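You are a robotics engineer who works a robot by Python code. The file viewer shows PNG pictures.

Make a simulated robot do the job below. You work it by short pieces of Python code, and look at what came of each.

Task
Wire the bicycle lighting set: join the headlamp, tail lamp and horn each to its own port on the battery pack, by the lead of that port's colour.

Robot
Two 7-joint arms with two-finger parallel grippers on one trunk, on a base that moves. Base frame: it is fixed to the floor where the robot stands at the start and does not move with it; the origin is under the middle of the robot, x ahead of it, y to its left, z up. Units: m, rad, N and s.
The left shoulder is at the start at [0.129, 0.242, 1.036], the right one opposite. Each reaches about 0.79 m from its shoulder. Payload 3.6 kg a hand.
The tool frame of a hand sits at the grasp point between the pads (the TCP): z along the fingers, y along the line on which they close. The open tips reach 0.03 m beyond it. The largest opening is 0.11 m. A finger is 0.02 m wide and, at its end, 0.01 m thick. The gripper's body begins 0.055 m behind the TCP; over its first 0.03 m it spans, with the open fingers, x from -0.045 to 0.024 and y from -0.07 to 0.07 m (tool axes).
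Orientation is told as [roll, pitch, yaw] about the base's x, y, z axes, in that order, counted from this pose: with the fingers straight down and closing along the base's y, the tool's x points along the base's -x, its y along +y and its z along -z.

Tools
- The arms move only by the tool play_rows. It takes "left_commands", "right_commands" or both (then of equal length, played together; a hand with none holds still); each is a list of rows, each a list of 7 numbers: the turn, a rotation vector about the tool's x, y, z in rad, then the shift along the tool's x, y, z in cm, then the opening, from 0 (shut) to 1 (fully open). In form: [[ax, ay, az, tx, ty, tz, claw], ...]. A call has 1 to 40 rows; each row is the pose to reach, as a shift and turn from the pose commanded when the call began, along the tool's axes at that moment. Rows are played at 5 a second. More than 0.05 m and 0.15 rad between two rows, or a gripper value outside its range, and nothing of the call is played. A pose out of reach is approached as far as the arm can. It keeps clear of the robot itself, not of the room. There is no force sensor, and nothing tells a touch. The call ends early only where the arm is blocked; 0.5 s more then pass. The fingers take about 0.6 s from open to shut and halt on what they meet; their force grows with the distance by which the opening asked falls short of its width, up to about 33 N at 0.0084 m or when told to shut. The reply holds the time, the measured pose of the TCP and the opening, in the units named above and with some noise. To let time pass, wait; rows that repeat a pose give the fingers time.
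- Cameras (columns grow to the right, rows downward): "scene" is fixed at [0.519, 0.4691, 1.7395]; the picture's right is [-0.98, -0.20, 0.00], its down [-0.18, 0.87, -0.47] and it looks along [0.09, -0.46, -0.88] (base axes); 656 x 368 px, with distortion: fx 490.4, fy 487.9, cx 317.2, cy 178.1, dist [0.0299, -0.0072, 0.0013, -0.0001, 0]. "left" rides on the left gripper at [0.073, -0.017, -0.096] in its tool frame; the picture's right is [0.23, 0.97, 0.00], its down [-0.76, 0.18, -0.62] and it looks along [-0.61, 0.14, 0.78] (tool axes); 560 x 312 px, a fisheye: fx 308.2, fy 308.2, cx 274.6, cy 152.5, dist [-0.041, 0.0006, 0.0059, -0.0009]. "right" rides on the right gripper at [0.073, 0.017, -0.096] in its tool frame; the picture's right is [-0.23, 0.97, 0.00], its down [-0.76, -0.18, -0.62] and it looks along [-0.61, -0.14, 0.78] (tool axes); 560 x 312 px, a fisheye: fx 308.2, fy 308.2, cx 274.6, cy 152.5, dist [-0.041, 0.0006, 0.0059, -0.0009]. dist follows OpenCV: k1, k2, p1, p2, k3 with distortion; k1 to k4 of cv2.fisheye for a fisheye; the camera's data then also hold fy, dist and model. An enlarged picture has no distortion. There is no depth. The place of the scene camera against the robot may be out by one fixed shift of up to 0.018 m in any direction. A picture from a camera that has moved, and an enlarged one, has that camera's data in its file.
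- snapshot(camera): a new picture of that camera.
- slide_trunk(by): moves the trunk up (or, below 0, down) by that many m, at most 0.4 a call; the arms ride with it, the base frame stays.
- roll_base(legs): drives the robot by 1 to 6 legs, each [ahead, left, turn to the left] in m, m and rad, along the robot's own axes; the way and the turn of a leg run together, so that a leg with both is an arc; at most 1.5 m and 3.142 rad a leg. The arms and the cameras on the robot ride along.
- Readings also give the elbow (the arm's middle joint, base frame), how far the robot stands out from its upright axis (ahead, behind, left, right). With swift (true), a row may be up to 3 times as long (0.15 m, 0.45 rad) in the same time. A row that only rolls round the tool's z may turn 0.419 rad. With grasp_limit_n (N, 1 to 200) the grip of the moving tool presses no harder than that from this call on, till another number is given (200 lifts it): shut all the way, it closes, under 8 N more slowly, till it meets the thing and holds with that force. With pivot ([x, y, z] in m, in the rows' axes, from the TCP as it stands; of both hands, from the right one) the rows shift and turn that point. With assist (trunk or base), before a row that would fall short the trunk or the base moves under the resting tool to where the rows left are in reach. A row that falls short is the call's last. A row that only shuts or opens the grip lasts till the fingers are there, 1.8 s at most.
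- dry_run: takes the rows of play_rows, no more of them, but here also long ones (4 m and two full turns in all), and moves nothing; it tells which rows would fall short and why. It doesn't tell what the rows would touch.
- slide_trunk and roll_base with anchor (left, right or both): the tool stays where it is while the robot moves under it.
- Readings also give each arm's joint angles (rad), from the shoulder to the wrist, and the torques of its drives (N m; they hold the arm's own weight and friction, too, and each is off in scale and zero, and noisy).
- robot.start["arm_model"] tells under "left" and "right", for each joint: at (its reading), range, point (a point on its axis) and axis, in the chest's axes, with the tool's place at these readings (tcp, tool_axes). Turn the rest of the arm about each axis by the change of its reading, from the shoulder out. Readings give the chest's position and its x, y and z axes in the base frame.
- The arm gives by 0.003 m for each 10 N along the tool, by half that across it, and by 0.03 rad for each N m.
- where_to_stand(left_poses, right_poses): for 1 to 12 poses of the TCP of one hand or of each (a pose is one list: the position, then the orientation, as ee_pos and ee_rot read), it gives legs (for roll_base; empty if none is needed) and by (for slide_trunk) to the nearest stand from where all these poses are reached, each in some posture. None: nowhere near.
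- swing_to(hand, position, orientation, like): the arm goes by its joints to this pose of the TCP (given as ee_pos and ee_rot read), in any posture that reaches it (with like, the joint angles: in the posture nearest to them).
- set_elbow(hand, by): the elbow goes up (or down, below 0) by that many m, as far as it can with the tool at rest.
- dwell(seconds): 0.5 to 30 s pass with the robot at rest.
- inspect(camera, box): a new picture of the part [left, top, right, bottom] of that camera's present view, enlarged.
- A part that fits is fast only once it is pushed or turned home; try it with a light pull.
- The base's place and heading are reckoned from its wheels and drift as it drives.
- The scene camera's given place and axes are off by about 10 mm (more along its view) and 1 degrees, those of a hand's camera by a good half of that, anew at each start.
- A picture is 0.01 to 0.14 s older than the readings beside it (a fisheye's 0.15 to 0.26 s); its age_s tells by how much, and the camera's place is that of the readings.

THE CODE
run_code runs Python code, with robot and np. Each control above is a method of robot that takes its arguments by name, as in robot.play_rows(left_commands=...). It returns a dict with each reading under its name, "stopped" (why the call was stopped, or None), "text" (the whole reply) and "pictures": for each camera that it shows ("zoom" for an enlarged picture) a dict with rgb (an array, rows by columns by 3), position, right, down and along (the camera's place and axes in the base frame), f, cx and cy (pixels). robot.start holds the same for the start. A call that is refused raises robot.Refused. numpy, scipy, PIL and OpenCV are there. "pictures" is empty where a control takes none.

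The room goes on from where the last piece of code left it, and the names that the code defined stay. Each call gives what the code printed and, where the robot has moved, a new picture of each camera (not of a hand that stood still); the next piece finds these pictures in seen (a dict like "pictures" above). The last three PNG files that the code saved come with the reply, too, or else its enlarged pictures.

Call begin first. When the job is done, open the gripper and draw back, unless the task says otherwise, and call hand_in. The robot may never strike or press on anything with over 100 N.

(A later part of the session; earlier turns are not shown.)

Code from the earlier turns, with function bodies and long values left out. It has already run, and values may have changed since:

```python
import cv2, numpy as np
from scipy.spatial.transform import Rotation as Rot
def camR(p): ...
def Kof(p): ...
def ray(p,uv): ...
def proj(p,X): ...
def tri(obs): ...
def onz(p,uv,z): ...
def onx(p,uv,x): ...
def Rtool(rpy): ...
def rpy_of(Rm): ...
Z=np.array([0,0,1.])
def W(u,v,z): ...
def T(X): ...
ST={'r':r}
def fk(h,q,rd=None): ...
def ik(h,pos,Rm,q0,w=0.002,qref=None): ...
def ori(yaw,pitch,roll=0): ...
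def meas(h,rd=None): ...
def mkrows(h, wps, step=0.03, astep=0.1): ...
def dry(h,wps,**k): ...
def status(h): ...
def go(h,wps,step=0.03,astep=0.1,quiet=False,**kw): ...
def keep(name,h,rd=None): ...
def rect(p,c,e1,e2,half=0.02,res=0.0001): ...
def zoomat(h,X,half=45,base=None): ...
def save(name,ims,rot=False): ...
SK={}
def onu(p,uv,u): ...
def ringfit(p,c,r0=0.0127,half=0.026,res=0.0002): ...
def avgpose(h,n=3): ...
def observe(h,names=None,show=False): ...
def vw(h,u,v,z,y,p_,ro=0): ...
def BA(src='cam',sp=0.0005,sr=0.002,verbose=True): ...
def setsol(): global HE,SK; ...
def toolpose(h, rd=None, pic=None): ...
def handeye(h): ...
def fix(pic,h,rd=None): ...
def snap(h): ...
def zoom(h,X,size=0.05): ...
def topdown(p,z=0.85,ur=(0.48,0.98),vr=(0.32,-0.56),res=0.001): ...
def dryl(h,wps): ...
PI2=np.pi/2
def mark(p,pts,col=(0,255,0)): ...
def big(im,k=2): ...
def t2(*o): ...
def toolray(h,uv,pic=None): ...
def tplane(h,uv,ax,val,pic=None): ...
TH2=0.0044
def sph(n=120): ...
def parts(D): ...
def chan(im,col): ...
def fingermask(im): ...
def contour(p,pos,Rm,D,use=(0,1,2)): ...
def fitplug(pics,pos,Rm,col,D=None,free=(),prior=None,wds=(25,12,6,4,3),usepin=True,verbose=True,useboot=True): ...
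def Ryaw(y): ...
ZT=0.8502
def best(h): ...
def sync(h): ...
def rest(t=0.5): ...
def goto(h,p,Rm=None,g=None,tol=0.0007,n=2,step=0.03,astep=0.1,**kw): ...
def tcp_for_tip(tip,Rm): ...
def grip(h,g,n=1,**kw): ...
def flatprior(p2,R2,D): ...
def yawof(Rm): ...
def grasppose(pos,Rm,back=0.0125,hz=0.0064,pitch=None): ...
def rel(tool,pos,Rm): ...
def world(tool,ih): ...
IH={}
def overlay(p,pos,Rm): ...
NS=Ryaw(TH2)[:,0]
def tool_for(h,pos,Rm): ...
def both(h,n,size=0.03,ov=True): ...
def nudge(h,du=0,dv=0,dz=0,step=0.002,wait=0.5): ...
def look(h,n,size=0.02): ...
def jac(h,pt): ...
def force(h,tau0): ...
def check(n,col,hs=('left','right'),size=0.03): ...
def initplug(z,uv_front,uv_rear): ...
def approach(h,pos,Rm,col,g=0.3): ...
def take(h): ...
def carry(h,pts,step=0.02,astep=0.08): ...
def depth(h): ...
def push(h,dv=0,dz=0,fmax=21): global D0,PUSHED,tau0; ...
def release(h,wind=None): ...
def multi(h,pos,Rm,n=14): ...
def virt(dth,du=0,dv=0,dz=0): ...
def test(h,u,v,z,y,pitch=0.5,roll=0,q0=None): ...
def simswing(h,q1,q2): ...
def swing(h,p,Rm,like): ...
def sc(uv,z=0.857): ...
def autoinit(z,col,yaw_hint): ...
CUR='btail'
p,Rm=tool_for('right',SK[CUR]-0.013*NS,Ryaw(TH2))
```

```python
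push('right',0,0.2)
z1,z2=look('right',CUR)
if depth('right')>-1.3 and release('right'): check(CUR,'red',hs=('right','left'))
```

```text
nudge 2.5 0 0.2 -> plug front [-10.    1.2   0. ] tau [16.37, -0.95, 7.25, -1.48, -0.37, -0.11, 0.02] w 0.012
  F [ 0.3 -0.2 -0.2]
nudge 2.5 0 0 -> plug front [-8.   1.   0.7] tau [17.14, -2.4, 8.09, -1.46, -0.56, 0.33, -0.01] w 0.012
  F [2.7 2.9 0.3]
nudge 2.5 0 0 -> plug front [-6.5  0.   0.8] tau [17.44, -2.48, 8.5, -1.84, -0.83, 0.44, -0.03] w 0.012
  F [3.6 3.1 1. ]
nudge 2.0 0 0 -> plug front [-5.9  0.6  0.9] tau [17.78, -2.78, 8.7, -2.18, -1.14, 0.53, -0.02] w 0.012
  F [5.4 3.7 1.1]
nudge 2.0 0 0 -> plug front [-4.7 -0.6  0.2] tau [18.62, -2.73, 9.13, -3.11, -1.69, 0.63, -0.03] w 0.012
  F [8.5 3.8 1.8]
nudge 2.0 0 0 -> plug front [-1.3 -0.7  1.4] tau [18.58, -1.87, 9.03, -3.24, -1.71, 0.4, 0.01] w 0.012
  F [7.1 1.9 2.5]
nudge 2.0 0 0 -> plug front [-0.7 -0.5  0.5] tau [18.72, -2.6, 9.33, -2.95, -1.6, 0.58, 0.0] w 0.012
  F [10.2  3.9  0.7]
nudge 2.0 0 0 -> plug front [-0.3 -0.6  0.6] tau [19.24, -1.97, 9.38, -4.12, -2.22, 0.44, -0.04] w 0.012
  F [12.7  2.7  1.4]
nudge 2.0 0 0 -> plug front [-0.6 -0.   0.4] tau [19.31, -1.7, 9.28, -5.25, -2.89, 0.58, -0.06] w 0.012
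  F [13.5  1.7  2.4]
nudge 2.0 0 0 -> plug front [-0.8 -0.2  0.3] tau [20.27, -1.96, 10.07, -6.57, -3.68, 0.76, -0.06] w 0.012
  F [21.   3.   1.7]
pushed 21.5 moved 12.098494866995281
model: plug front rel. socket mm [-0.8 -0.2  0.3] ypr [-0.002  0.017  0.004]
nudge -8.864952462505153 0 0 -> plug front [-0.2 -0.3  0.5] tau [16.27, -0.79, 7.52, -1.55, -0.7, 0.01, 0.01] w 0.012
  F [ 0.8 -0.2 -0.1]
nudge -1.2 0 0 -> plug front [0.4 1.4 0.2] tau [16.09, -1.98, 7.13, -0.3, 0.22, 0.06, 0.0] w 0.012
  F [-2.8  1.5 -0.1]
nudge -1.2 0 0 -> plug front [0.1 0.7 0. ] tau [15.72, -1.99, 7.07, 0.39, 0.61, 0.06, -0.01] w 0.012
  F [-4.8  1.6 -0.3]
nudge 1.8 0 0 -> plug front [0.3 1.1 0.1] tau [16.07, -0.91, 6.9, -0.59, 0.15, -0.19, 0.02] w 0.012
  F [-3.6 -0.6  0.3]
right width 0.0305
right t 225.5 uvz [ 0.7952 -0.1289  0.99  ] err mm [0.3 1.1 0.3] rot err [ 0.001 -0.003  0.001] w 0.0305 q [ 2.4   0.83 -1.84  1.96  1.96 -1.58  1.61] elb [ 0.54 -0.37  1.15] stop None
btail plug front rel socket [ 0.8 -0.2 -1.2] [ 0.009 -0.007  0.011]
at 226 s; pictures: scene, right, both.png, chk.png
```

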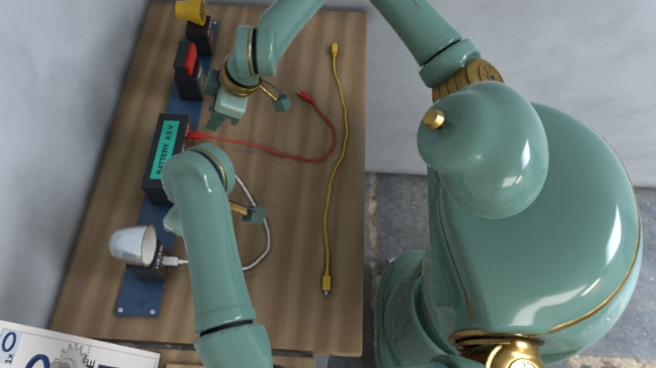

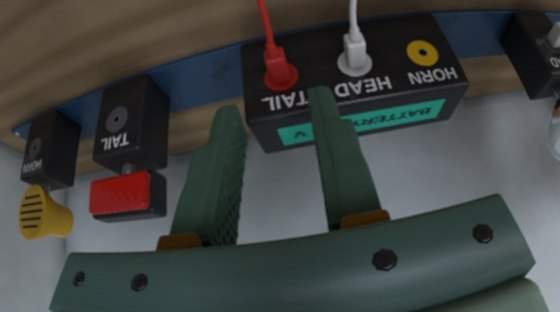

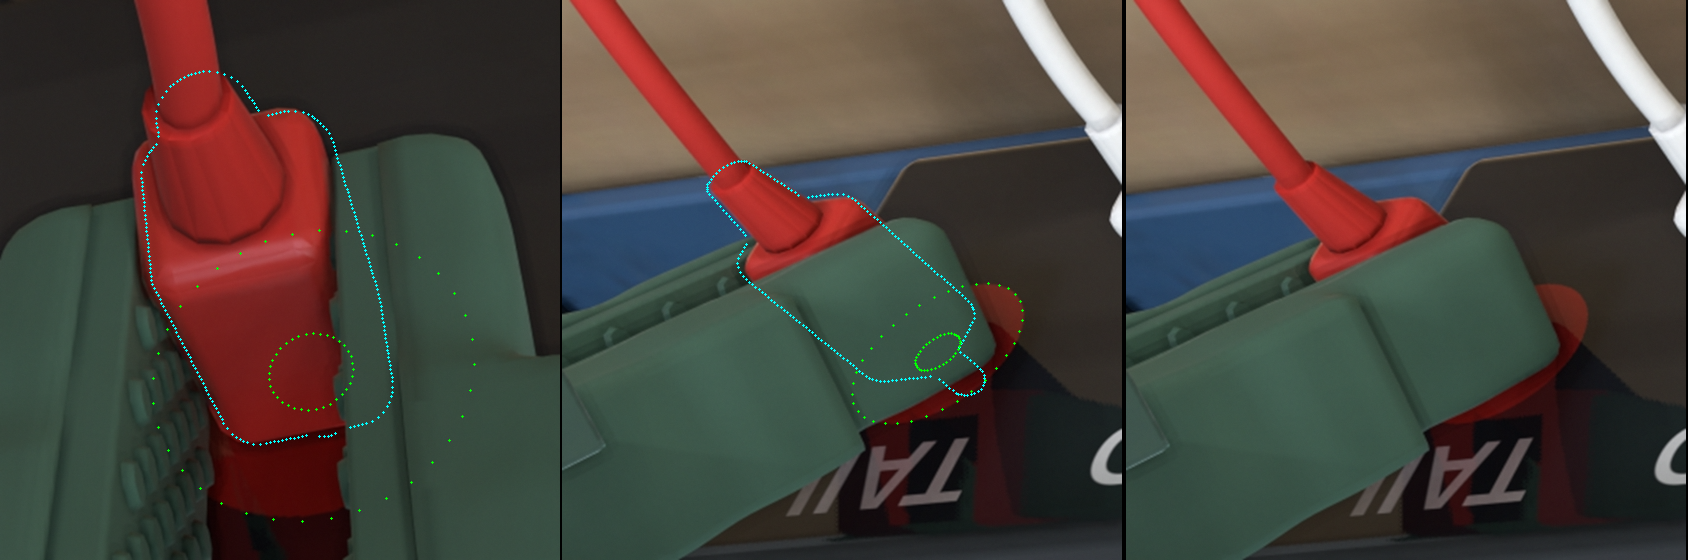

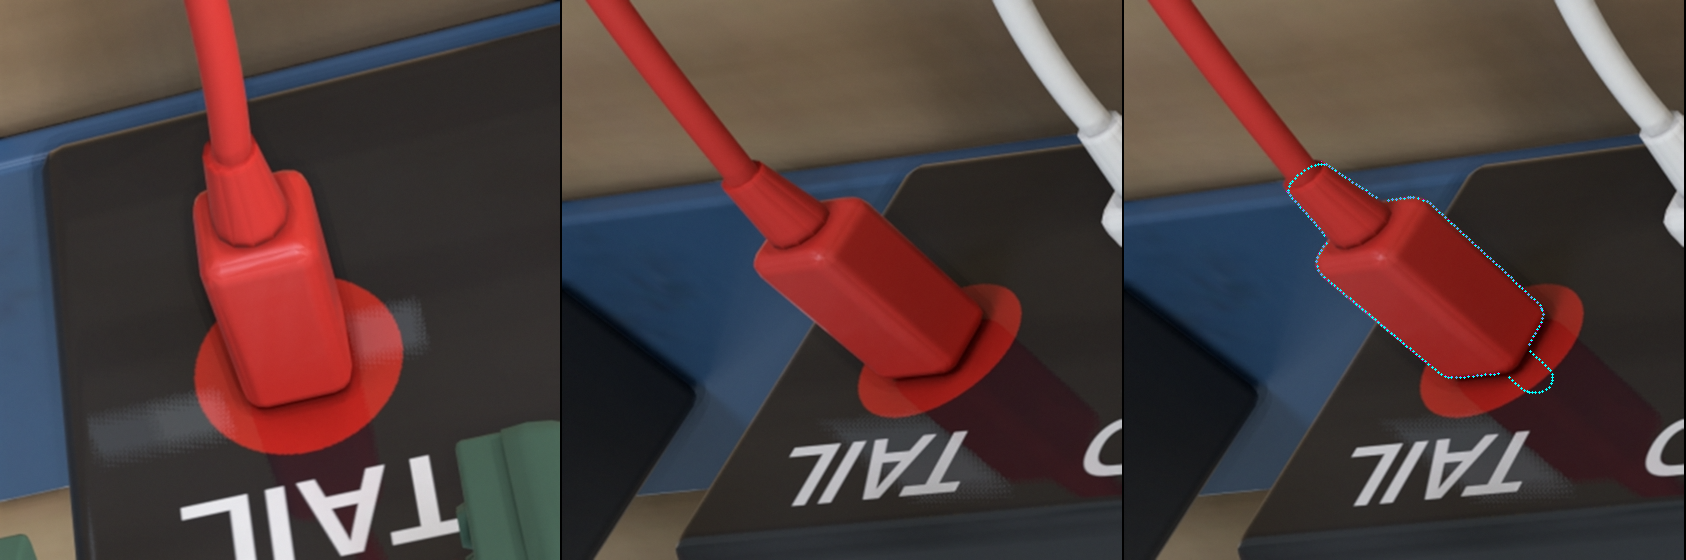

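```python
sync('left');go('left',[(W(0.68,0.2,1.04),ori(0,0.4),None)])
RR=sc((305,96.5));print(T(RR))
test('right',T(RR)[0]-0.01,T(RR)[1]+0.01,0.883,-0.8,q0=ST['r']['right_joint angles'])
sync('right');go('right',[(RR+W(-0.0,0.0,0.125),ori(-0.6,0.2),0.3)]);rest()
zA=zoom('right',RR,0.04)
pos,Rm=autoinit(zA,'red',-0.8)
pos,Rm,_,vis=fitplug([zA],pos,Rm,'red',prior=flatprior,wds=(25,15,8,4,3),usepin=False)
save('wr',vis)
pg,Rg=grasppose(pos,Rm);sync('right')
dryl('right',[(pg+0.05*Z,Rg,None),(pg,Rg,None),(pg+0.05*Z,Rg,None),(W(0.845,-0.275,0.926),ori(0,0.5),None)])
```

```text
left t 227.7 uvz [0.6816 0.1999 1.0403] err mm [ 1.6 -0.1  0.3] rot err [-0.005  0.    -0.003] w 0.0329 q [ 2.41  0.65 -1.51  2.14 -2.07  1.99 -2.3 ] elb [0.57 0.49 1.18] stop None
[ 0.6445 -0.2767  0.857 ]
   right 0.6345276986844818 -0.26671137043770843 p 0.5 r 0 e 0.006 margin 0.00 [ 2.5   1.28 -2.2   2.51  1.86 -1.99  2.65] [ 0.44 -0.45  1.09]
right t 229.8 uvz [ 0.6467 -0.2757  0.9845] err mm [2.2 1.  2.5] rot err [-0.007  0.002  0.002] w 0.0325 q [ 2.72  1.32 -1.98  2.23  2.54 -2.19  2.24] elb [ 0.42 -0.46  1.1 ] stop None
plug red uvz [ 0.6557 -0.2844  0.8567] yaw,pitch,roll [-0.57 -0.   -0.  ] n [106] med res 0.08 {}
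dry 4 right hand would fall short: row 1, 2, 3 (row 1: joint 4 at its end (1 is at the shoulder); short by 0.007 m and 0.035 rad; another posture of the arm reaches the last pose; with assist the robot looks for a place from which the rows are in reach)
at 230 s; pictures: scene, right, left, wr.png
```

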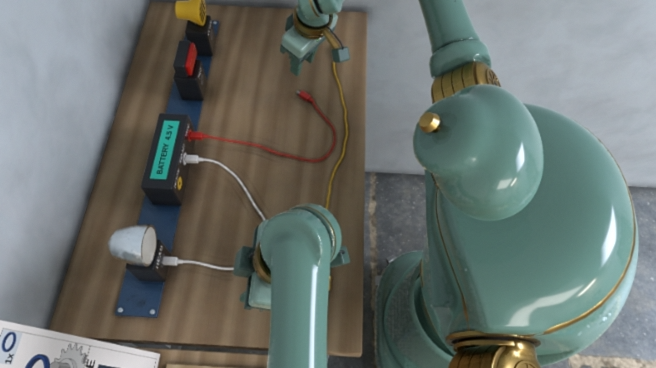

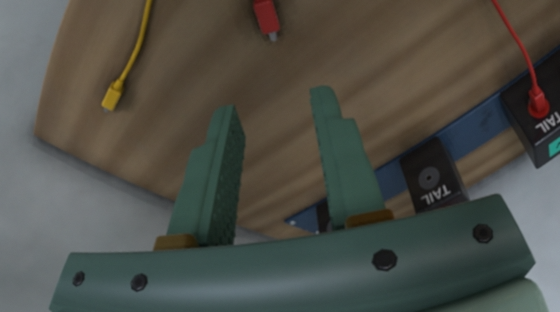

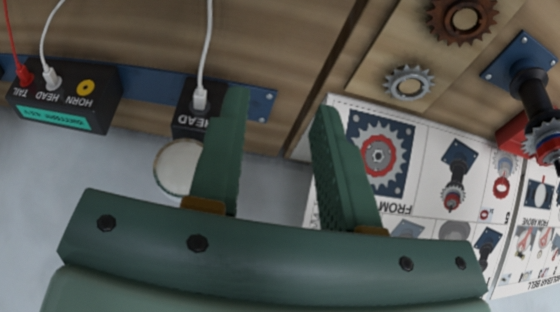

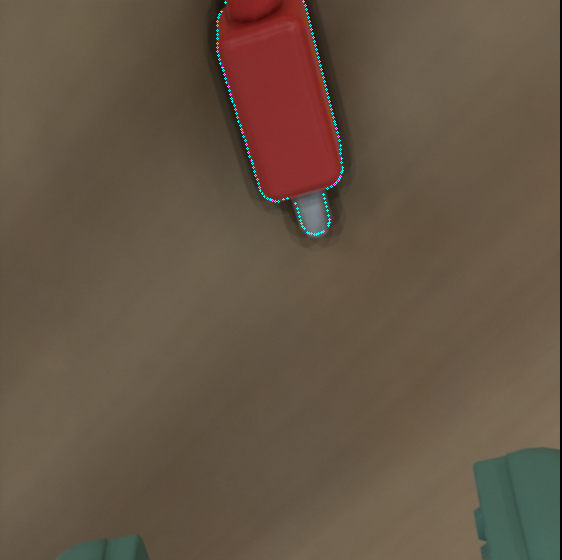

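```python
print(T(ST['r']['chest position']),ST['r']['chest axes'])
ST['r']=robot.slide_trunk(by=0.10);rest();print(ST['r']['text']);print(T(ST['r']['chest position']))
sync('right');sync('left')
dryl('right',[(pg+0.05*Z,Rg,None),(pg,Rg,None),(pg+0.05*Z,Rg,None),(W(0.845,-0.275,0.926),ori(0,0.5),None)])
test('right',*T(pg),-0.57,q0=ST['r']['right_joint angles'])
```

```text
[0.3243 0.0802 1.0397] [[0.9413, 0.1352, -0.3094], [-0.1421, 0.9898, 0.0001], [0.3063, 0.0438, 0.9509]]
time: 232.6
left_ee_pos: [0.6457, 0.2957, 1.1396]
left_ee_rot: [-0.002, -0.396, 0.14]
left_width: 0.0329
left_joint angles: [2.389, 0.616, -1.682, 2.002, -1.967, 1.826, -2.347]
left_joint torques: [12.76, -0.93, 7.25, -3.89, -0.27, -0.25, -0.12]
left_elbow: [0.4533, 0.5467, 1.2923]
right_ee_pos: [0.6775, -0.1812, 1.0834]
right_ee_rot: [-0.006, -0.199, -0.451]
right_width: 0.0325
right_joint angles: [2.269, 1.248, -1.688, 2.091, 2.489, -2.238, 2.222]
right_joint torques: [11.59, -4.22, 6.44, -1.52, -0.11, -0.22, 0.03]
right_elbow: [0.4717, -0.3868, 1.1928]
trunk travel left (down, up): [-0.256, 0.508]
robot x, y, heading: [0.2005, 0.1099, 0.146]
stands out: [0.489, 0.328, 0.461, 0.596]
chest position: [0.2685, 0.1211, 1.1396]
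chest axes: [[0.9713, 0.1395, -0.1928], [-0.1422, 0.9898, 0.0001], [0.1908, 0.0273, 0.9812]]
[0.283  0.0816 1.1396]
dry 4 every row is in reach
   right 0.6330798332467724 -0.2699127886911201 p 0.5 r 0 e 0.000 margin 0.12 [ 1.77  1.32 -1.94  2.39  1.31 -1.68  2.29] [ 0.41 -0.46  1.13]
at 233 s; pictures: scene, right, left
```

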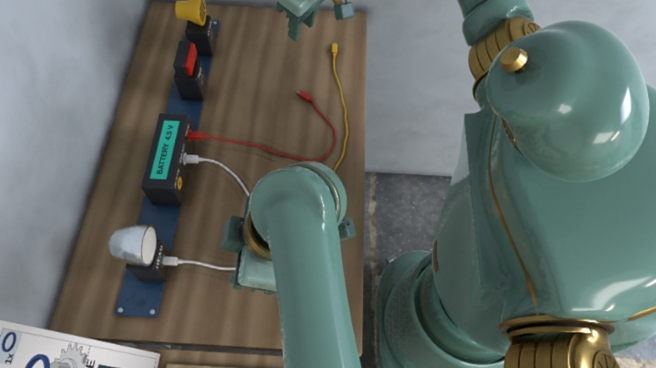

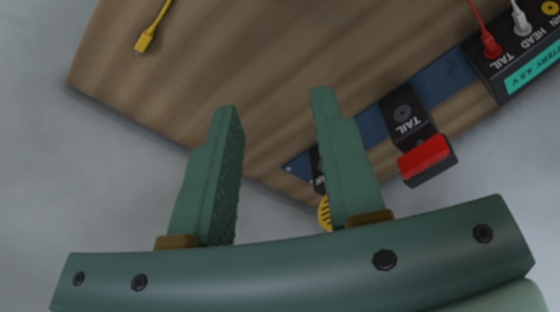

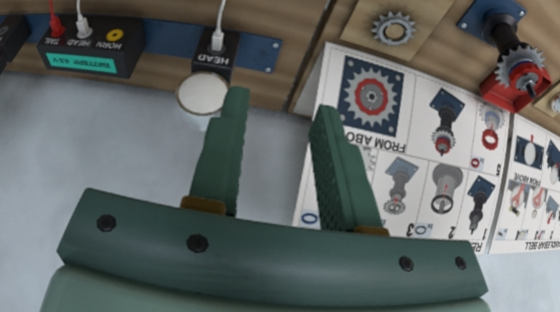

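```python
go('right',[(pg+0.055*Z,Rg,None)]);rest()
zB=zoom('right',pos-0.013*Rm[:,0],0.04)
pos,Rm,_,vis=fitplug([zA,zB],pos,Rm,'red',prior=flatprior,wds=(25,15,8,4,3),usepin=False)
pos,Rm=approach('right',pos,Rm,'red')
print(ST['r']['stands out'])
```

```text
right t 234.0 uvz [ 0.6306 -0.271   0.9361] err mm [-2.5 -1.1 -1.8] rot err [-0.001 -0.003 -0.004] w 0.0325 q [ 1.83  1.36 -1.78  2.44  1.54 -1.84  2.28] elb [ 0.4  -0.46  1.14] stop None
plug red uvz [ 0.6564 -0.285   0.8553] yaw,pitch,roll [-0.549 -0.041 -0.   ] n [103, 112] med res 0.99 {}
right at [ 0.6336 -0.2727  0.9037] err [ 0.1 -1.7  0.8] [ 0.001  0.001 -0.004] w 0.0325 q [ 1.74  1.35 -1.82  2.41  1.4  -1.74  2.24] elb [ 0.4  -0.46  1.13]
plug red uvz [ 0.6555 -0.2845  0.8555] yaw,pitch,roll [-0.569 -0.    -0.001] n [117] med res 0.25 {}
right at [ 0.6328 -0.2703  0.8828] err [-0.4  0.2 -0.2] [ 0.001  0.002 -0.002] w 0.0325 q [ 1.72  1.32 -1.89  2.39  1.31 -1.69  2.27] elb [ 0.4  -0.46  1.13]
plug red uvz [ 0.6564 -0.2843  0.8558] yaw,pitch,roll [-0.566 -0.023  0.001] n [119] med res 0.19 {}
in hand [-0.0112  0.0007  0.0368] [-3.137  -0.4743  3.1402]
[0.489, 0.328, 0.461, 0.604]
at 239 s; pictures: scene, right, appr.png
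```

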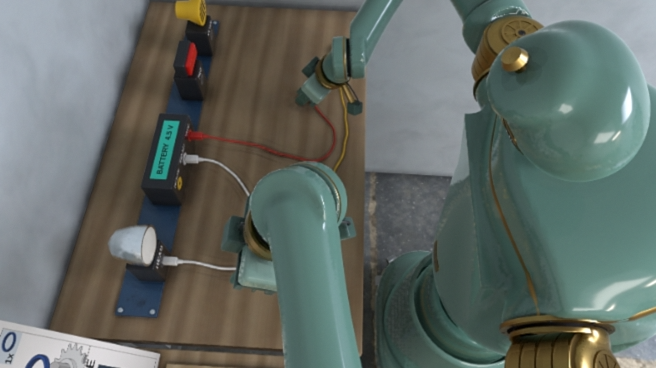

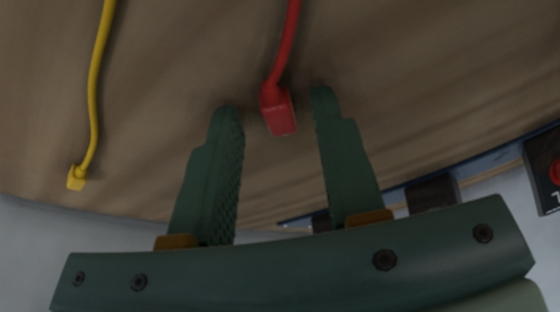

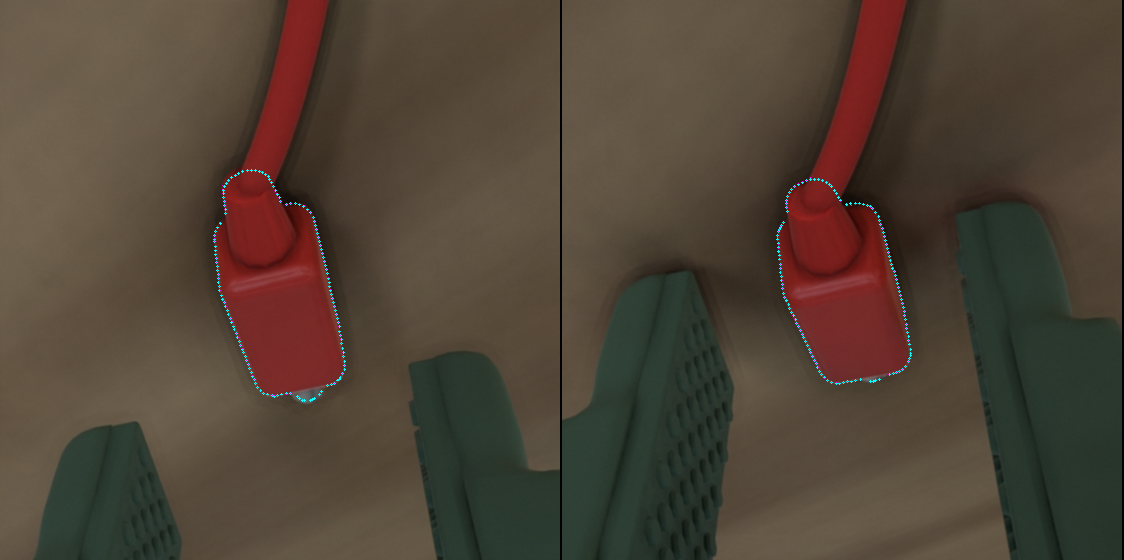

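```python
def flatprior(p2,R2,D): return np.repeat(np.r_[(p2[2]-ZT-0.0065)/0.0003,R2[2,0]/0.002,R2[2,1]/0.004]/20,400)
z=zoom('right',pos-0.013*Rm[:,0],0.035);Rm=Ryaw(yawof(Rm));pos[2]=ZT+0.006
pos,Rm,_,v2=fitplug([z],pos,Rm,'red',prior=flatprior,wds=(12,8,4,3),usepin=False)
IH['right']=rel(z['tool'],pos,Rm);print(IH['right'][0],Rot.from_matrix(IH['right'][1]).as_euler('ZYX'))
take('right')
CUR='tail'
carry('right',[(0.73,-0.285,0.905,-0.2),(0.81,-0.275,0.902,TH2)])
goto('right',*tool_for('right',SK[CUR]-0.022*NS,Ryaw(TH2)),step=0.015,n=1)
sync('left');dryl('left',[(W(0.78,-0.02,1.0),ori(-0.45,0.25),0.3)]);dryl('left',[(W(0.80,0.03,1.0),ori(-0.45,0.25),0.3)])
```

```text
plug red uvz [ 0.6557 -0.2838  0.8561] yaw,pitch,roll [-0.57  -0.001 -0.002] n [115] med res 0.25 {}
[-0.0106  0.0008  0.0362] [-3.1321 -0.4964  3.1353]
right width 0.0125
right width 0.012
right t 246.6 uvz [ 0.7839 -0.2755  0.9287] err mm [ 0.5 -0.4 -0. ] rot err [ 0.    -0.002 -0.001] w 0.012 q [ 1.75  1.15 -1.7   1.84  1.53 -1.26  1.15] elb [ 0.45 -0.44  1.13] stop None
right at [ 0.82   -0.2752  0.9265] err [1.  0.4 0.1] [ 0.001 -0.001 -0.002] w 0.012 q [ 1.73  1.05 -1.68  1.67  1.56 -1.23  1.07] elb [ 0.48 -0.42  1.13]
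dry 1 every row is in reach
dry 1 every row is in reach
at 250 s; pictures: scene, right, held.png
```

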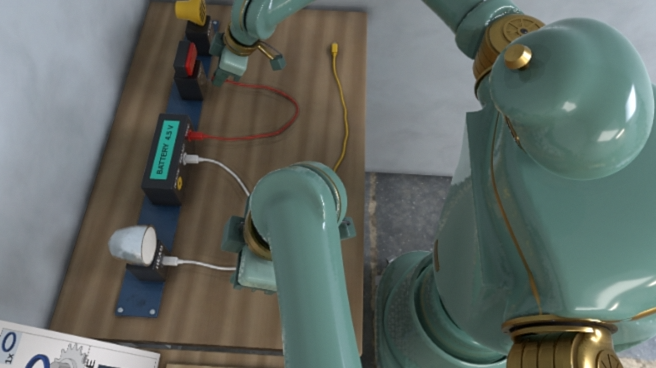

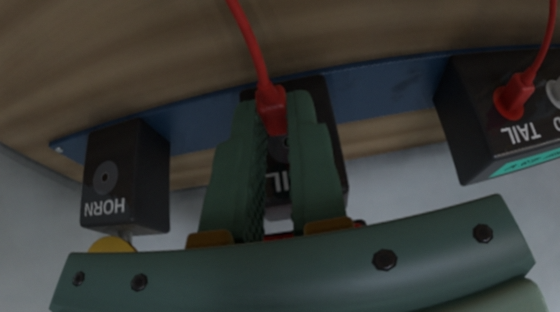

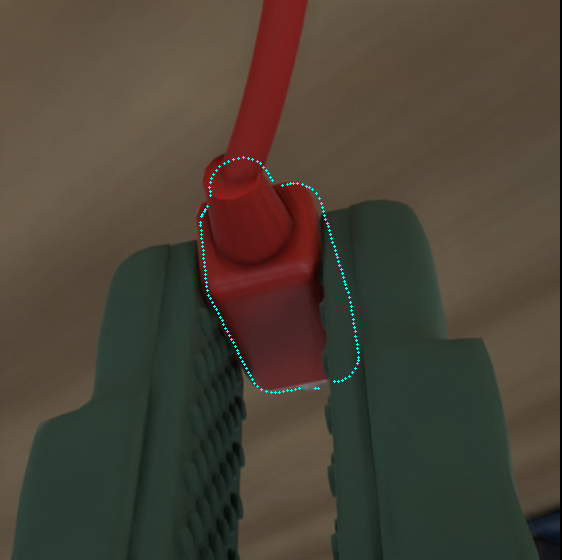

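```python
go('left',[(W(0.73,0.1,1.05),ori(-0.2,0.3),0.3),(W(0.78,-0.02,1.0),ori(-0.45,0.25),0.3)]);rest()
sync('right');p,Rm=tool_for('right',SK[CUR]-0.013*NS,Ryaw(TH2))
go('right',[(p,Rm,None)],step=0.004);rest()
z1,z2=look('right',CUR)
```

```text
left t 252.2 uvz [ 0.7776 -0.019   0.9982] err mm [-2.4  1.  -1.8] rot err [0.005 0.003 0.001] w 0.0329 q [ 1.98 -0.12 -1.77  1.09 -1.9   1.54 -2.84] elb [0.6  0.26 1.2 ] stop None
right t 253.6 uvz [ 0.828  -0.2744  0.9259] err mm [ 0.   1.1 -0.5] rot err [-0.006  0.     0.   ] w 0.012 q [ 1.73  1.03 -1.68  1.63  1.57 -1.23  1.04] elb [ 0.49 -0.42  1.13] stop None
model: plug front rel. socket mm [-12.9  -0.    0.2] ypr [ 0.002  0.001 -0.004]
at 254 s; pictures: scene, right, left, both.png
```

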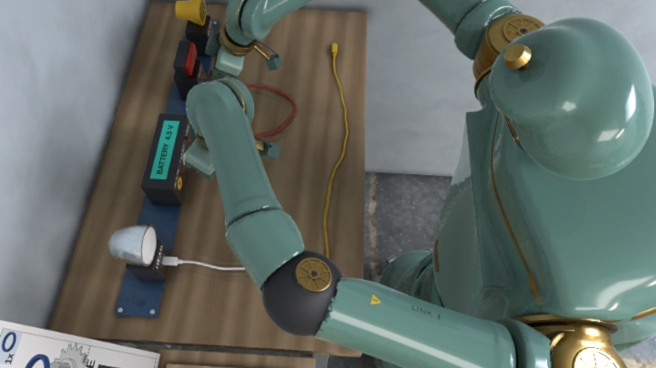

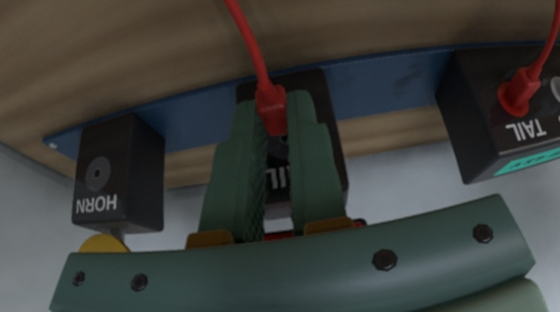

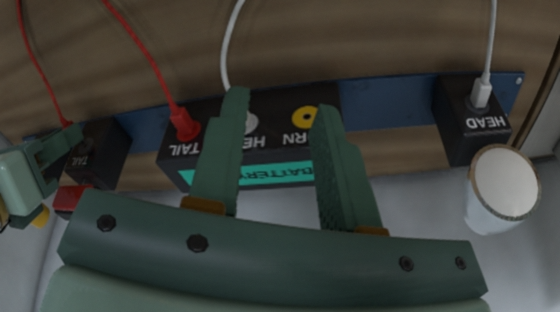

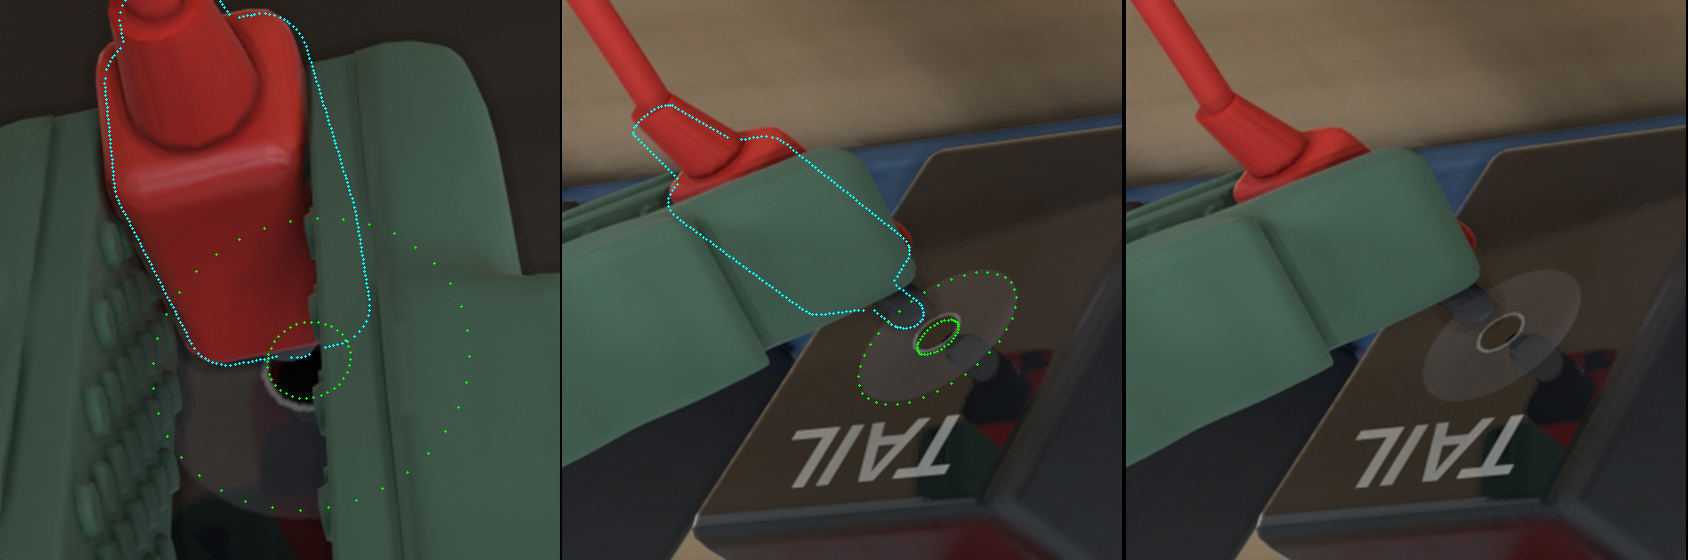

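```python
push('right',0.5,0.7)
z1,z2=look('right',CUR)
if depth('right')>-1.5 and release('right'): check(CUR,'red',hs=('right','left'))
```

```text
nudge 2.5 0.5 0.7 -> plug front [-10.7   0.4   0.1] tau [16.22, 0.55, 7.55, 0.17, -0.24, 0.07, 0.03] w 0.012
  F [ 1.1  0.3 -0.2]
nudge 2.5 0 0 -> plug front [-9.8  0.3  0.7] tau [15.01, 0.69, 6.65, -0.04, -0.2, 0.01, 0.03] w 0.012
  F [ 1.7 -0.  -2.6]
nudge 2.5 0 0 -> plug front [-7.6  1.6  0.5] tau [16.12, 0.05, 7.43, -0.61, -0.54, 0.24, 0.05] w 0.012
  F [ 4.4  0.2 -1.6]
nudge 2.0 0 0 -> plug front [-6.4  1.   0.7] tau [16.71, 0.39, 7.75, -1.47, -0.93, 0.26, 0.05] w 0.012
  F [ 8.4 -1.  -2.7]
nudge 2.0 0 0 -> plug front [-5.9  0.4  0.8] tau [17.75, 0.31, 8.28, -1.93, -1.29, 0.47, 0.08] w 0.012
  F [ 7.9 -1.3 -0.1]
nudge 2.0 0 0 -> plug front [-5.1  1.2  1.4] tau [18.34, -0.26, 8.73, -2.21, -1.54, 0.68, 0.06] w 0.012
  F [12.5 -0.9 -1.5]
nudge 2.0 0 0 -> plug front [-1.7  1.3  0.2] tau [16.77, -0.11, 7.69, -1.46, -1.04, 0.5, 0.04] w 0.012
  F [ 7.6 -0.4 -1.7]
nudge 2.0 0 0 -> plug front [-0.2  0.3 -0.4] tau [17.63, -1.01, 8.27, -1.64, -1.22, 0.91, 0.01] w 0.012
  F [10.8  0.5 -1.7]
nudge 2.0 0 0 -> plug front [-0.5  0.6  0. ] tau [18.85, -0.75, 9.2, -2.99, -1.94, 1.14, 0.01] w 0.012
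  F [13.9 -0.9 -0.2]
nudge 2.0 0 0 -> plug front [-0.3  1.1  0.4] tau [20.12, -1.28, 10.09, -3.56, -2.46, 1.51, 0.01] w 0.012
  F [22.9 -1.1 -3.2]
pushed 21.5 moved 12.625766703096945
model: plug front rel. socket mm [-0.3  1.1  0.4] ypr [ 0.003  0.016 -0.001]
nudge -8.91017304924828 0 0 -> plug front [-0.4  0.8  0.2] tau [15.36, 1.16, 6.56, 0.33, -0.03, -0.24, 0.03] w 0.012
  F [-1.2 -0.3 -1. ]
nudge -1.2 0 0 -> plug front [-0.1  0.6  0.5] tau [14.17, 1.2, 5.79, 0.27, 0.18, -0.51, 0.01] w 0.012
  F [-1.2 -0.4 -3.1]
nudge -1.2 0 0 -> plug front [-0.6  1.2  0.7] tau [13.81, 1.63, 5.33, 0.73, 0.43, -0.68, 0.03] w 0.012
  F [-4.5 -0.5 -2.4]
nudge 1.8 0 0 -> plug front [-0.6  1.1  0.7] tau [14.25, 1.38, 5.79, 0.48, 0.23, -0.49, 0.05] w 0.012
  F [-3.1 -0.4 -2. ]
right width 0.0308
right t 271.2 uvz [ 0.7967 -0.2757  0.9905] err mm [ 1.1  0.2 -0.2] rot err [-0.    -0.001  0.001] w 0.0308 q [ 1.88  1.12 -1.67  1.79  1.7  -1.4   1.12] elb [ 0.46 -0.43  1.16] stop None
tail plug front rel socket [-0.6  0.3 -0.5] [ 0.004 -0.001  0.001]
at 272 s; pictures: scene, right, both.png, chk.png
```

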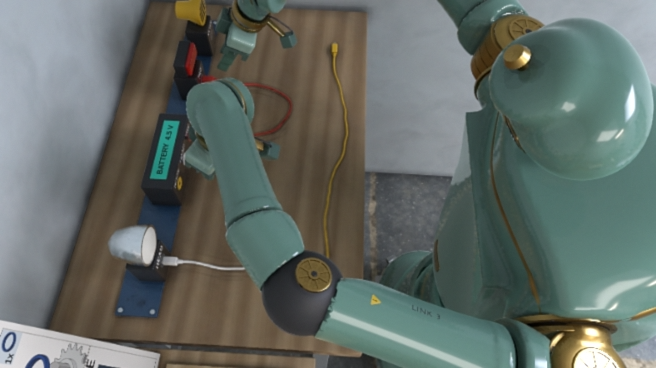

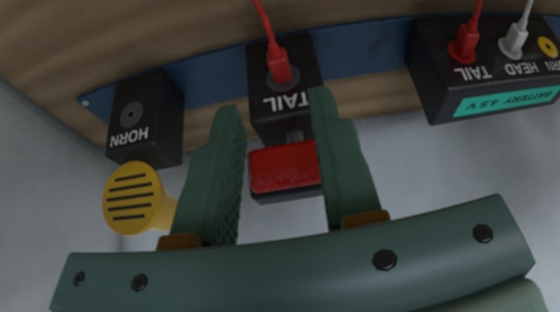

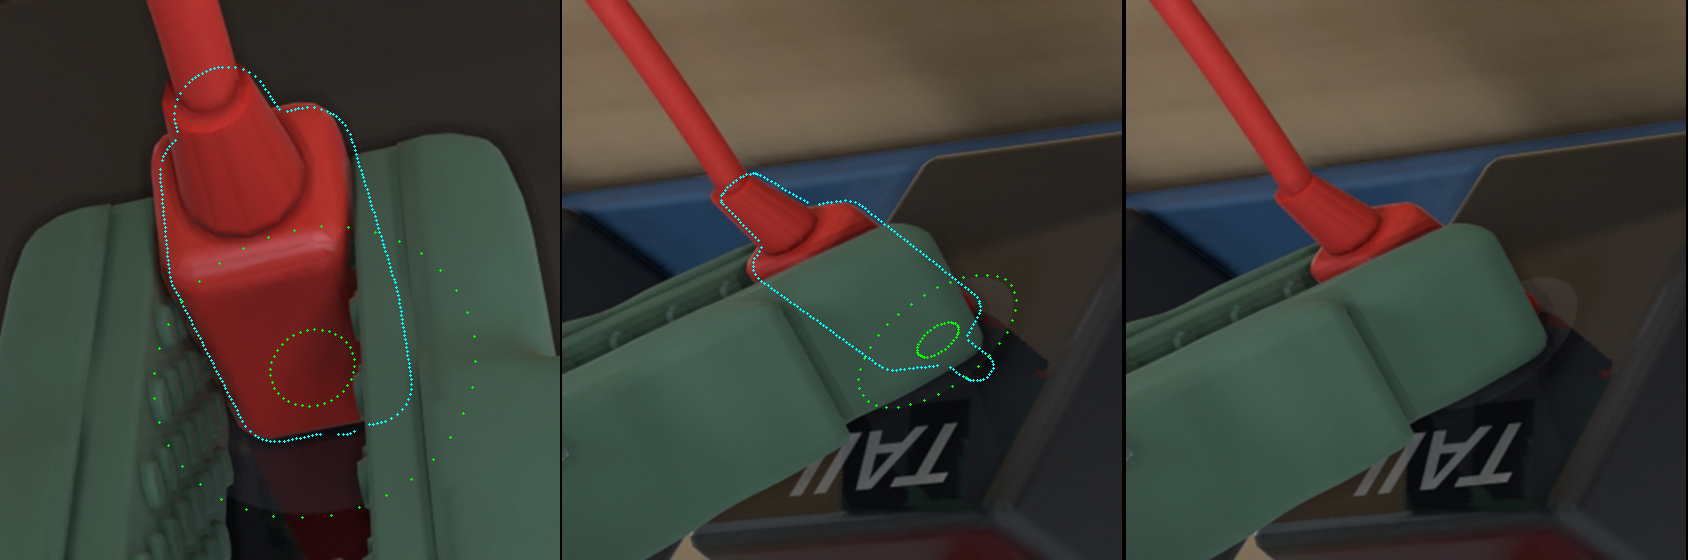

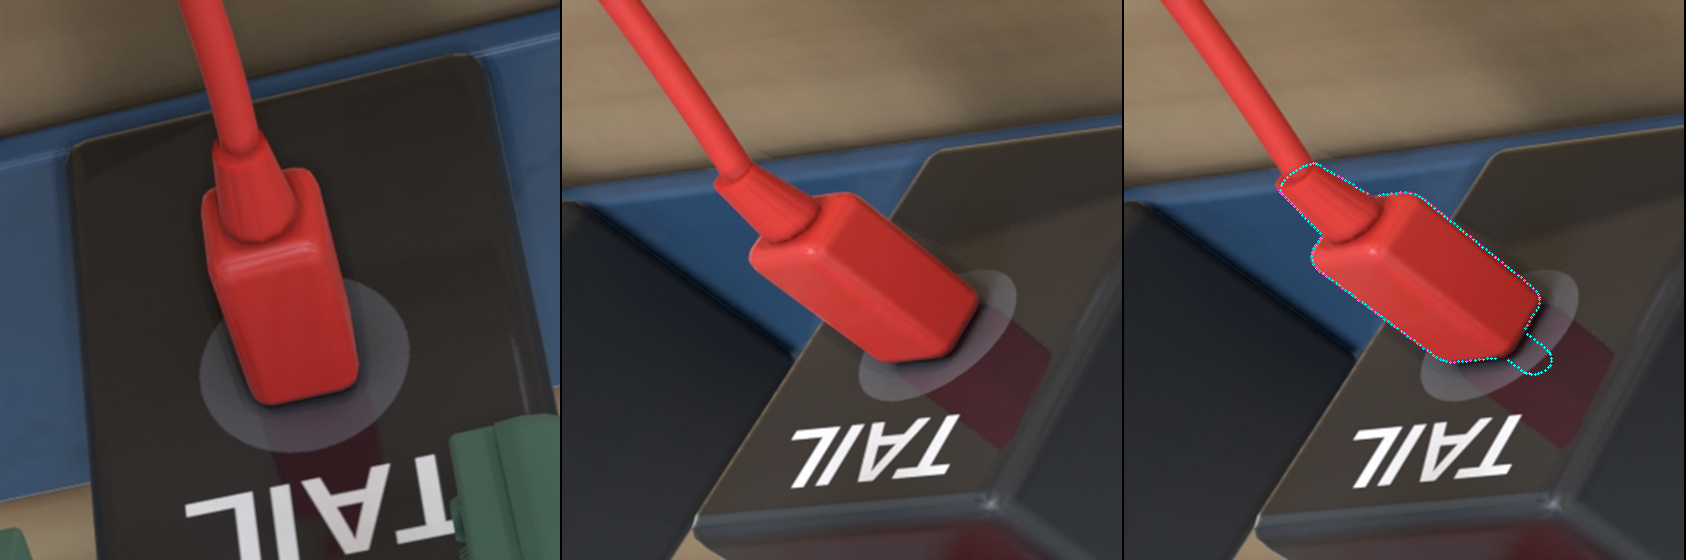

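```python
YL=sc((326.5,283));YR=sc((334.5,48));print(T(YL),T(YR))
sync('right');go('right',[(W(0.75,-0.27,1.03),ori(0,0.5),None)])
for y in (-1.57,-1.8): test('right',0.585,-0.41,0.883,y,q0=ST['r']['right_joint angles'])
test('right',0.845,-0.407,0.926,0,q0=ST['r']['right_joint angles'])
sync('left');go('left',[(W(0.68,0.12,1.02),ori(0.5,0.3),0.3),(YL+W(0,0.0,0.11),ori(PI2,0.25),0.3)]);rest()
zA=zoom('left',YL,0.04)
pos,Rm=autoinit(zA,'yellow',PI2)
pos,Rm,_,vis=fitplug([zA],pos,Rm,'yellow',prior=flatprior,wds=(25,15,8,4,3),usepin=False)
save('wr',vis)
pg,Rg=grasppose(pos,Rm);sync('left')
dryl('left',[(pg+0.05*Z,Rg,None),(pg,Rg,None),(pg+0.05*Z,Rg,None),(W(0.7,0.1,0.96),ori(0.6,0.5),None),(W(0.845,-0.02,0.926),ori(0,0.5),None)])
```

```text
[0.576  0.1441 0.857 ] [ 0.5848 -0.423   0.857 ]
right t 272.8 uvz [ 0.7486 -0.27    1.0295] err mm [-1.4 -0.  -0.5] rot err [-0.002 -0.004  0.   ] w 0.0308 q [ 1.97  1.23 -1.64  1.99  1.79 -1.55  1.25] elb [ 0.43 -0.44  1.17] stop None
   right 0.585 -0.41 p 0.5 r 0 e 0.000 margin 0.05 [ 1.77  1.49 -1.9   2.15  1.67 -1.99  2.95] [ 0.35 -0.47  1.13]
   right 0.585 -0.41 p 0.5 r 0 e 0.023 margin 0.00 [ 2.38  1.38 -2.57  2.01  1.79 -1.85  3.  ] [ 0.37 -0.47  1.16]
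   right 0.845 -0.407 p 0.5 r 0 e 0.000 margin 0.96 [ 1.68  1.1  -1.61  1.27  1.78 -1.13  0.51] [ 0.47 -0.43  1.13]
left t 277.4 uvz [0.5774 0.1438 0.9674] err mm [ 1.4 -0.3  0.4] rot err [-0.001 -0.006 -0.002] w 0.0329 q [ 1.9   0.29 -1.68  2.07 -2.15  2.08 -0.52] elb [0.6  0.38 1.18] stop None
plug yellow uvz [0.5741 0.1591 0.8562] yaw,pitch,roll [ 1.589 -0.     0.004] n [132] med res 0.23 {}
dry 6 every row is in reach
at 278 s; pictures: scene, right, left, wr.png
```

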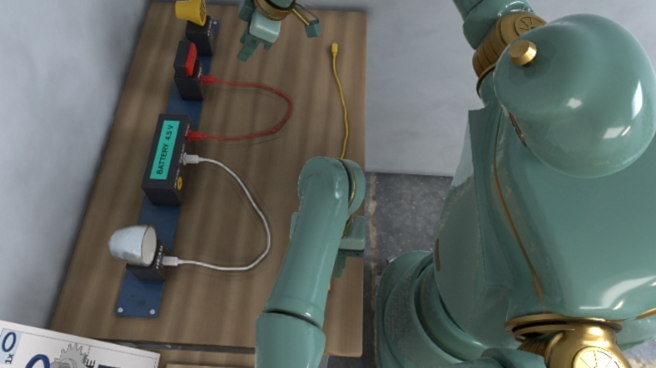

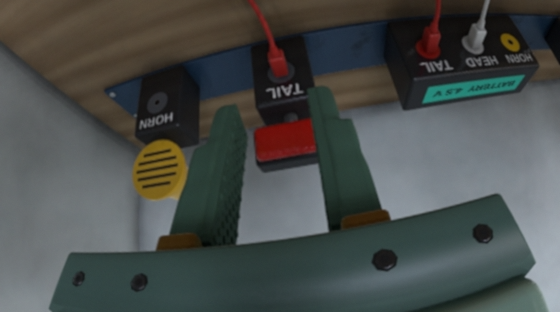

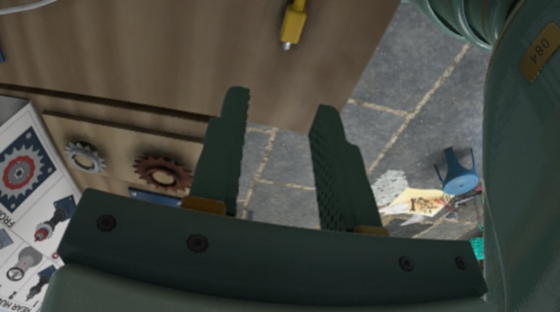

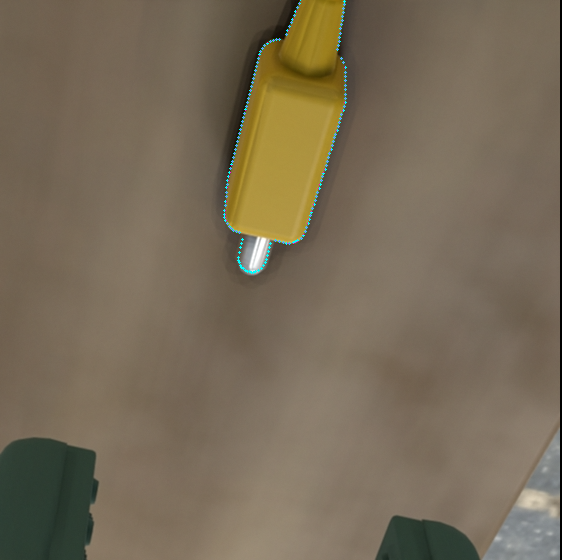

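```python
go('left',[(W(0.66,0.18,1.04),ori(0.3,0.3),0.3)])
sync('right')
dryl('right',[(W(0.66,-0.35,1.0),ori(-0.7,0.4),None),(W(0.59,-0.39,0.95),ori(-1.3,0.45),None)])
go('right',[(W(0.66,-0.35,1.0),ori(-0.7,0.4),0.3)]);rest();print(ST['r']['stands out'])
zA=zoom('right',YR,0.04)
pos,Rm=autoinit(zA,'yellow',-PI2)
pos,Rm,_,vis=fitplug([zA],pos,Rm,'yellow',prior=flatprior,wds=(25,15,8,4,3),usepin=False)
save('wr',vis)
pg,Rg=grasppose(pos,Rm);sync('right')
dryl('right',[(pg+0.05*Z,Rg,None),(pg,Rg,None),(pg+0.05*Z,Rg,None),(W(0.845,-0.407,0.926),ori(0,0.5),None)])
test('right',*T(pg),yawof(Rm),q0=ST['r']['right_joint angles'])
```

```text
left t 280.9 uvz [0.6606 0.1821 1.0415] err mm [0.6 2.1 1.5] rot err [ 0.004  0.007 -0.   ] w 0.0329 q [ 2.21  0.5  -1.8   2.08 -2.05  1.76 -1.85] elb [0.56 0.45 1.27] stop None
dry 2 every row is in reach
right t 282.9 uvz [ 0.6598 -0.3517  0.9998] err mm [-0.2 -1.7 -0.2] rot err [-0.002 -0.004  0.002] w 0.033 q [ 1.97  1.45 -1.7   2.15  1.85 -1.89  2.  ] elb [ 0.36 -0.47  1.15] stop None
[0.484, 0.328, 0.43, 0.614]
plug yellow uvz [ 0.5843 -0.4336  0.8564] yaw,pitch,roll [-1.555 -0.    -0.003] n [106] med res 0.2 {}
dry 6 every row is in reach
   right 0.583905954056692 -0.4067181112123353 p 0.5 r 0 e 0.000 margin 0.06 [ 1.76  1.48 -1.91  2.15  1.65 -1.98  2.95] [ 0.35 -0.47  1.14]
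at 283 s; pictures: scene, right, left, wr.png
```

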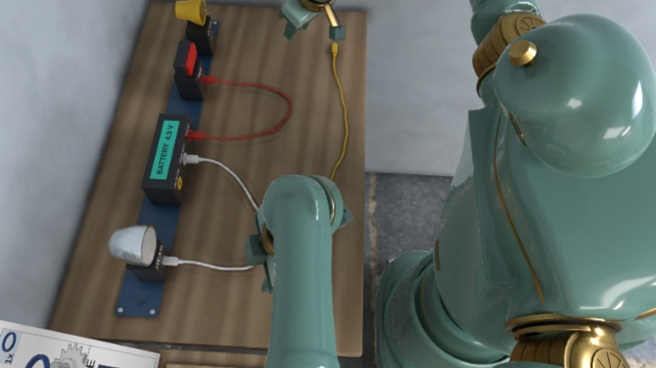

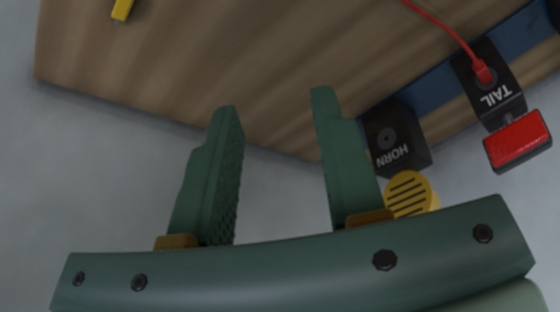

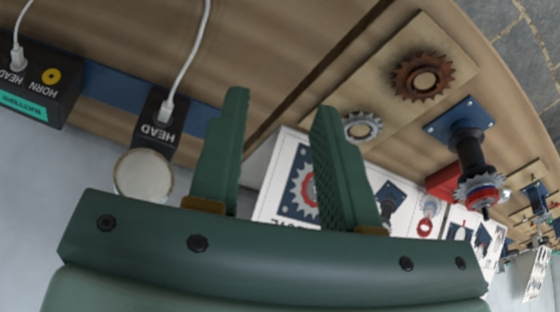

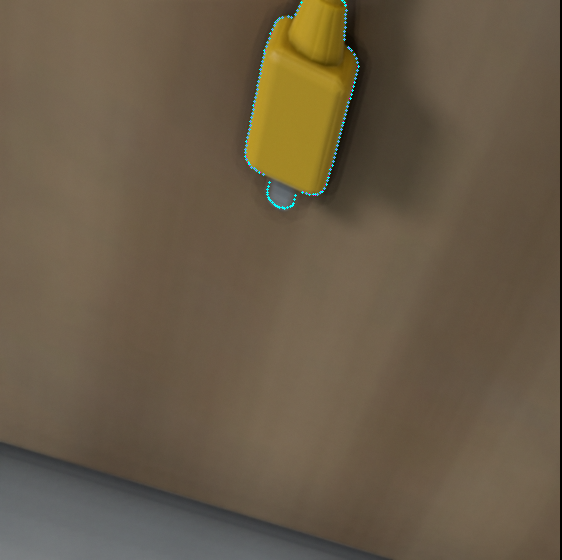

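```python
go('right',[(pg+0.05*Z,Rg,None)]);rest();print(ST['r']['stands out'])
zB=zoom('right',pos-0.013*Rm[:,0],0.04)
pos,Rm,_,vis=fitplug([zA,zB],pos,Rm,'yellow',prior=flatprior,wds=(25,15,8,4,3),usepin=False)
pos,Rm=approach('right',pos,Rm,'yellow')
print(ST['r']['stands out'])
```

```text
right t 285.6 uvz [ 0.5846 -0.4053  0.9332] err mm [0.7 1.5 0.3] rot err [ 0.004  0.003 -0.005] w 0.033 q [ 1.83  1.52 -1.8   2.19  1.86 -2.18  2.99] elb [ 0.35 -0.47  1.14] stop None
[0.478, 0.328, 0.43, 0.618]
plug yellow uvz [ 0.5844 -0.4344  0.8549] yaw,pitch,roll [-1.552 -0.001  0.003] n [100, 110] med res 0.47 {}
right at [ 0.5844 -0.4074  0.9027] err [ 0.5  0.1 -0.2] [ 0.005 -0.003  0.002] w 0.033 q [ 1.75  1.51 -1.84  2.17  1.71 -2.04  2.94] elb [ 0.35 -0.47  1.14]
plug yellow uvz [ 0.584  -0.4325  0.8561] yaw,pitch,roll [-1.553 -0.001 -0.002] n [127] med res 0.25 {}
right at [ 0.5839 -0.4073  0.8823] err [ 0.2 -0.7 -0.6] [-0.003  0.007  0.002] w 0.033 q [ 1.7   1.48 -1.86  2.15  1.65 -1.98  2.94] elb [ 0.35 -0.47  1.13]
plug yellow uvz [ 0.5846 -0.4329  0.8561] yaw,pitch,roll [-1.552 -0.001 -0.001] n [117] med res 0.26 {}
in hand [-0.0099  0.0003  0.0353] [-3.139  -0.5015 -3.1364]
[0.478, 0.328, 0.43, 0.617]
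at 291 s; pictures: scene, right, appr.png
```

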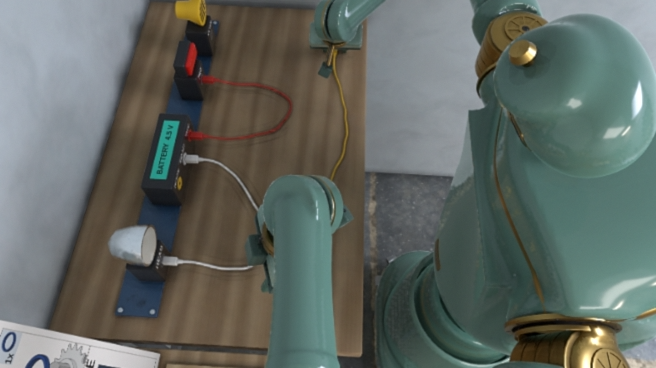

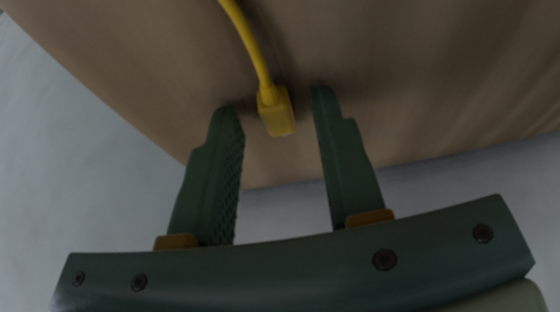

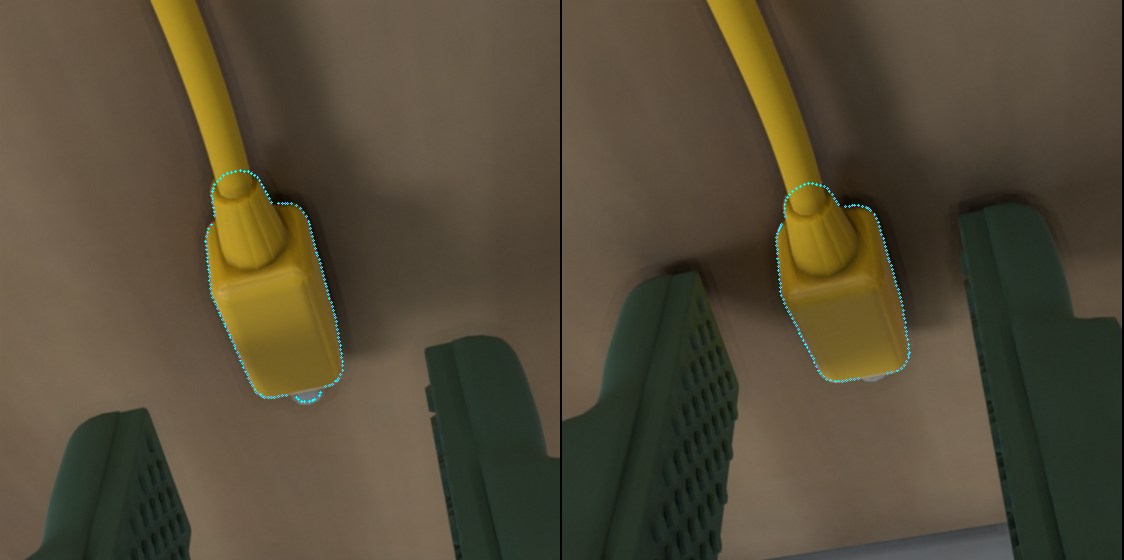

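```python
take('right')
CUR='horn'
carry('right',[(0.65,-0.43,0.905,-0.8),(0.73,-0.42,0.905,-0.2),(0.81,-0.407,0.902,TH2)],step=0.015)
goto('right',*tool_for('right',SK[CUR]-0.022*NS,Ryaw(TH2)),step=0.015,n=1)
print(ST['r']['stands out'])
```

```text
right width 0.0124
right width 0.0117
right t 301.5 uvz [ 0.7842 -0.4072  0.9277] err mm [-0.2 -0.1 -0.5] rot err [ 0.002 -0.006 -0.   ] w 0.0117 q [ 1.67  1.3  -1.64  1.56  1.69 -1.09  0.62] elb [ 0.41 -0.46  1.14] stop None
right at [ 0.8199 -0.4076  0.9257] err [-0.9 -0.9  0.2] [0.002 0.004 0.006] w 0.0117 q [ 1.65  1.17 -1.62  1.38  1.74 -1.1   0.54] elb [ 0.44 -0.43  1.13]
[0.631, 0.328, 0.43, 0.579]
at 305 s; pictures: scene, right, held.png
```

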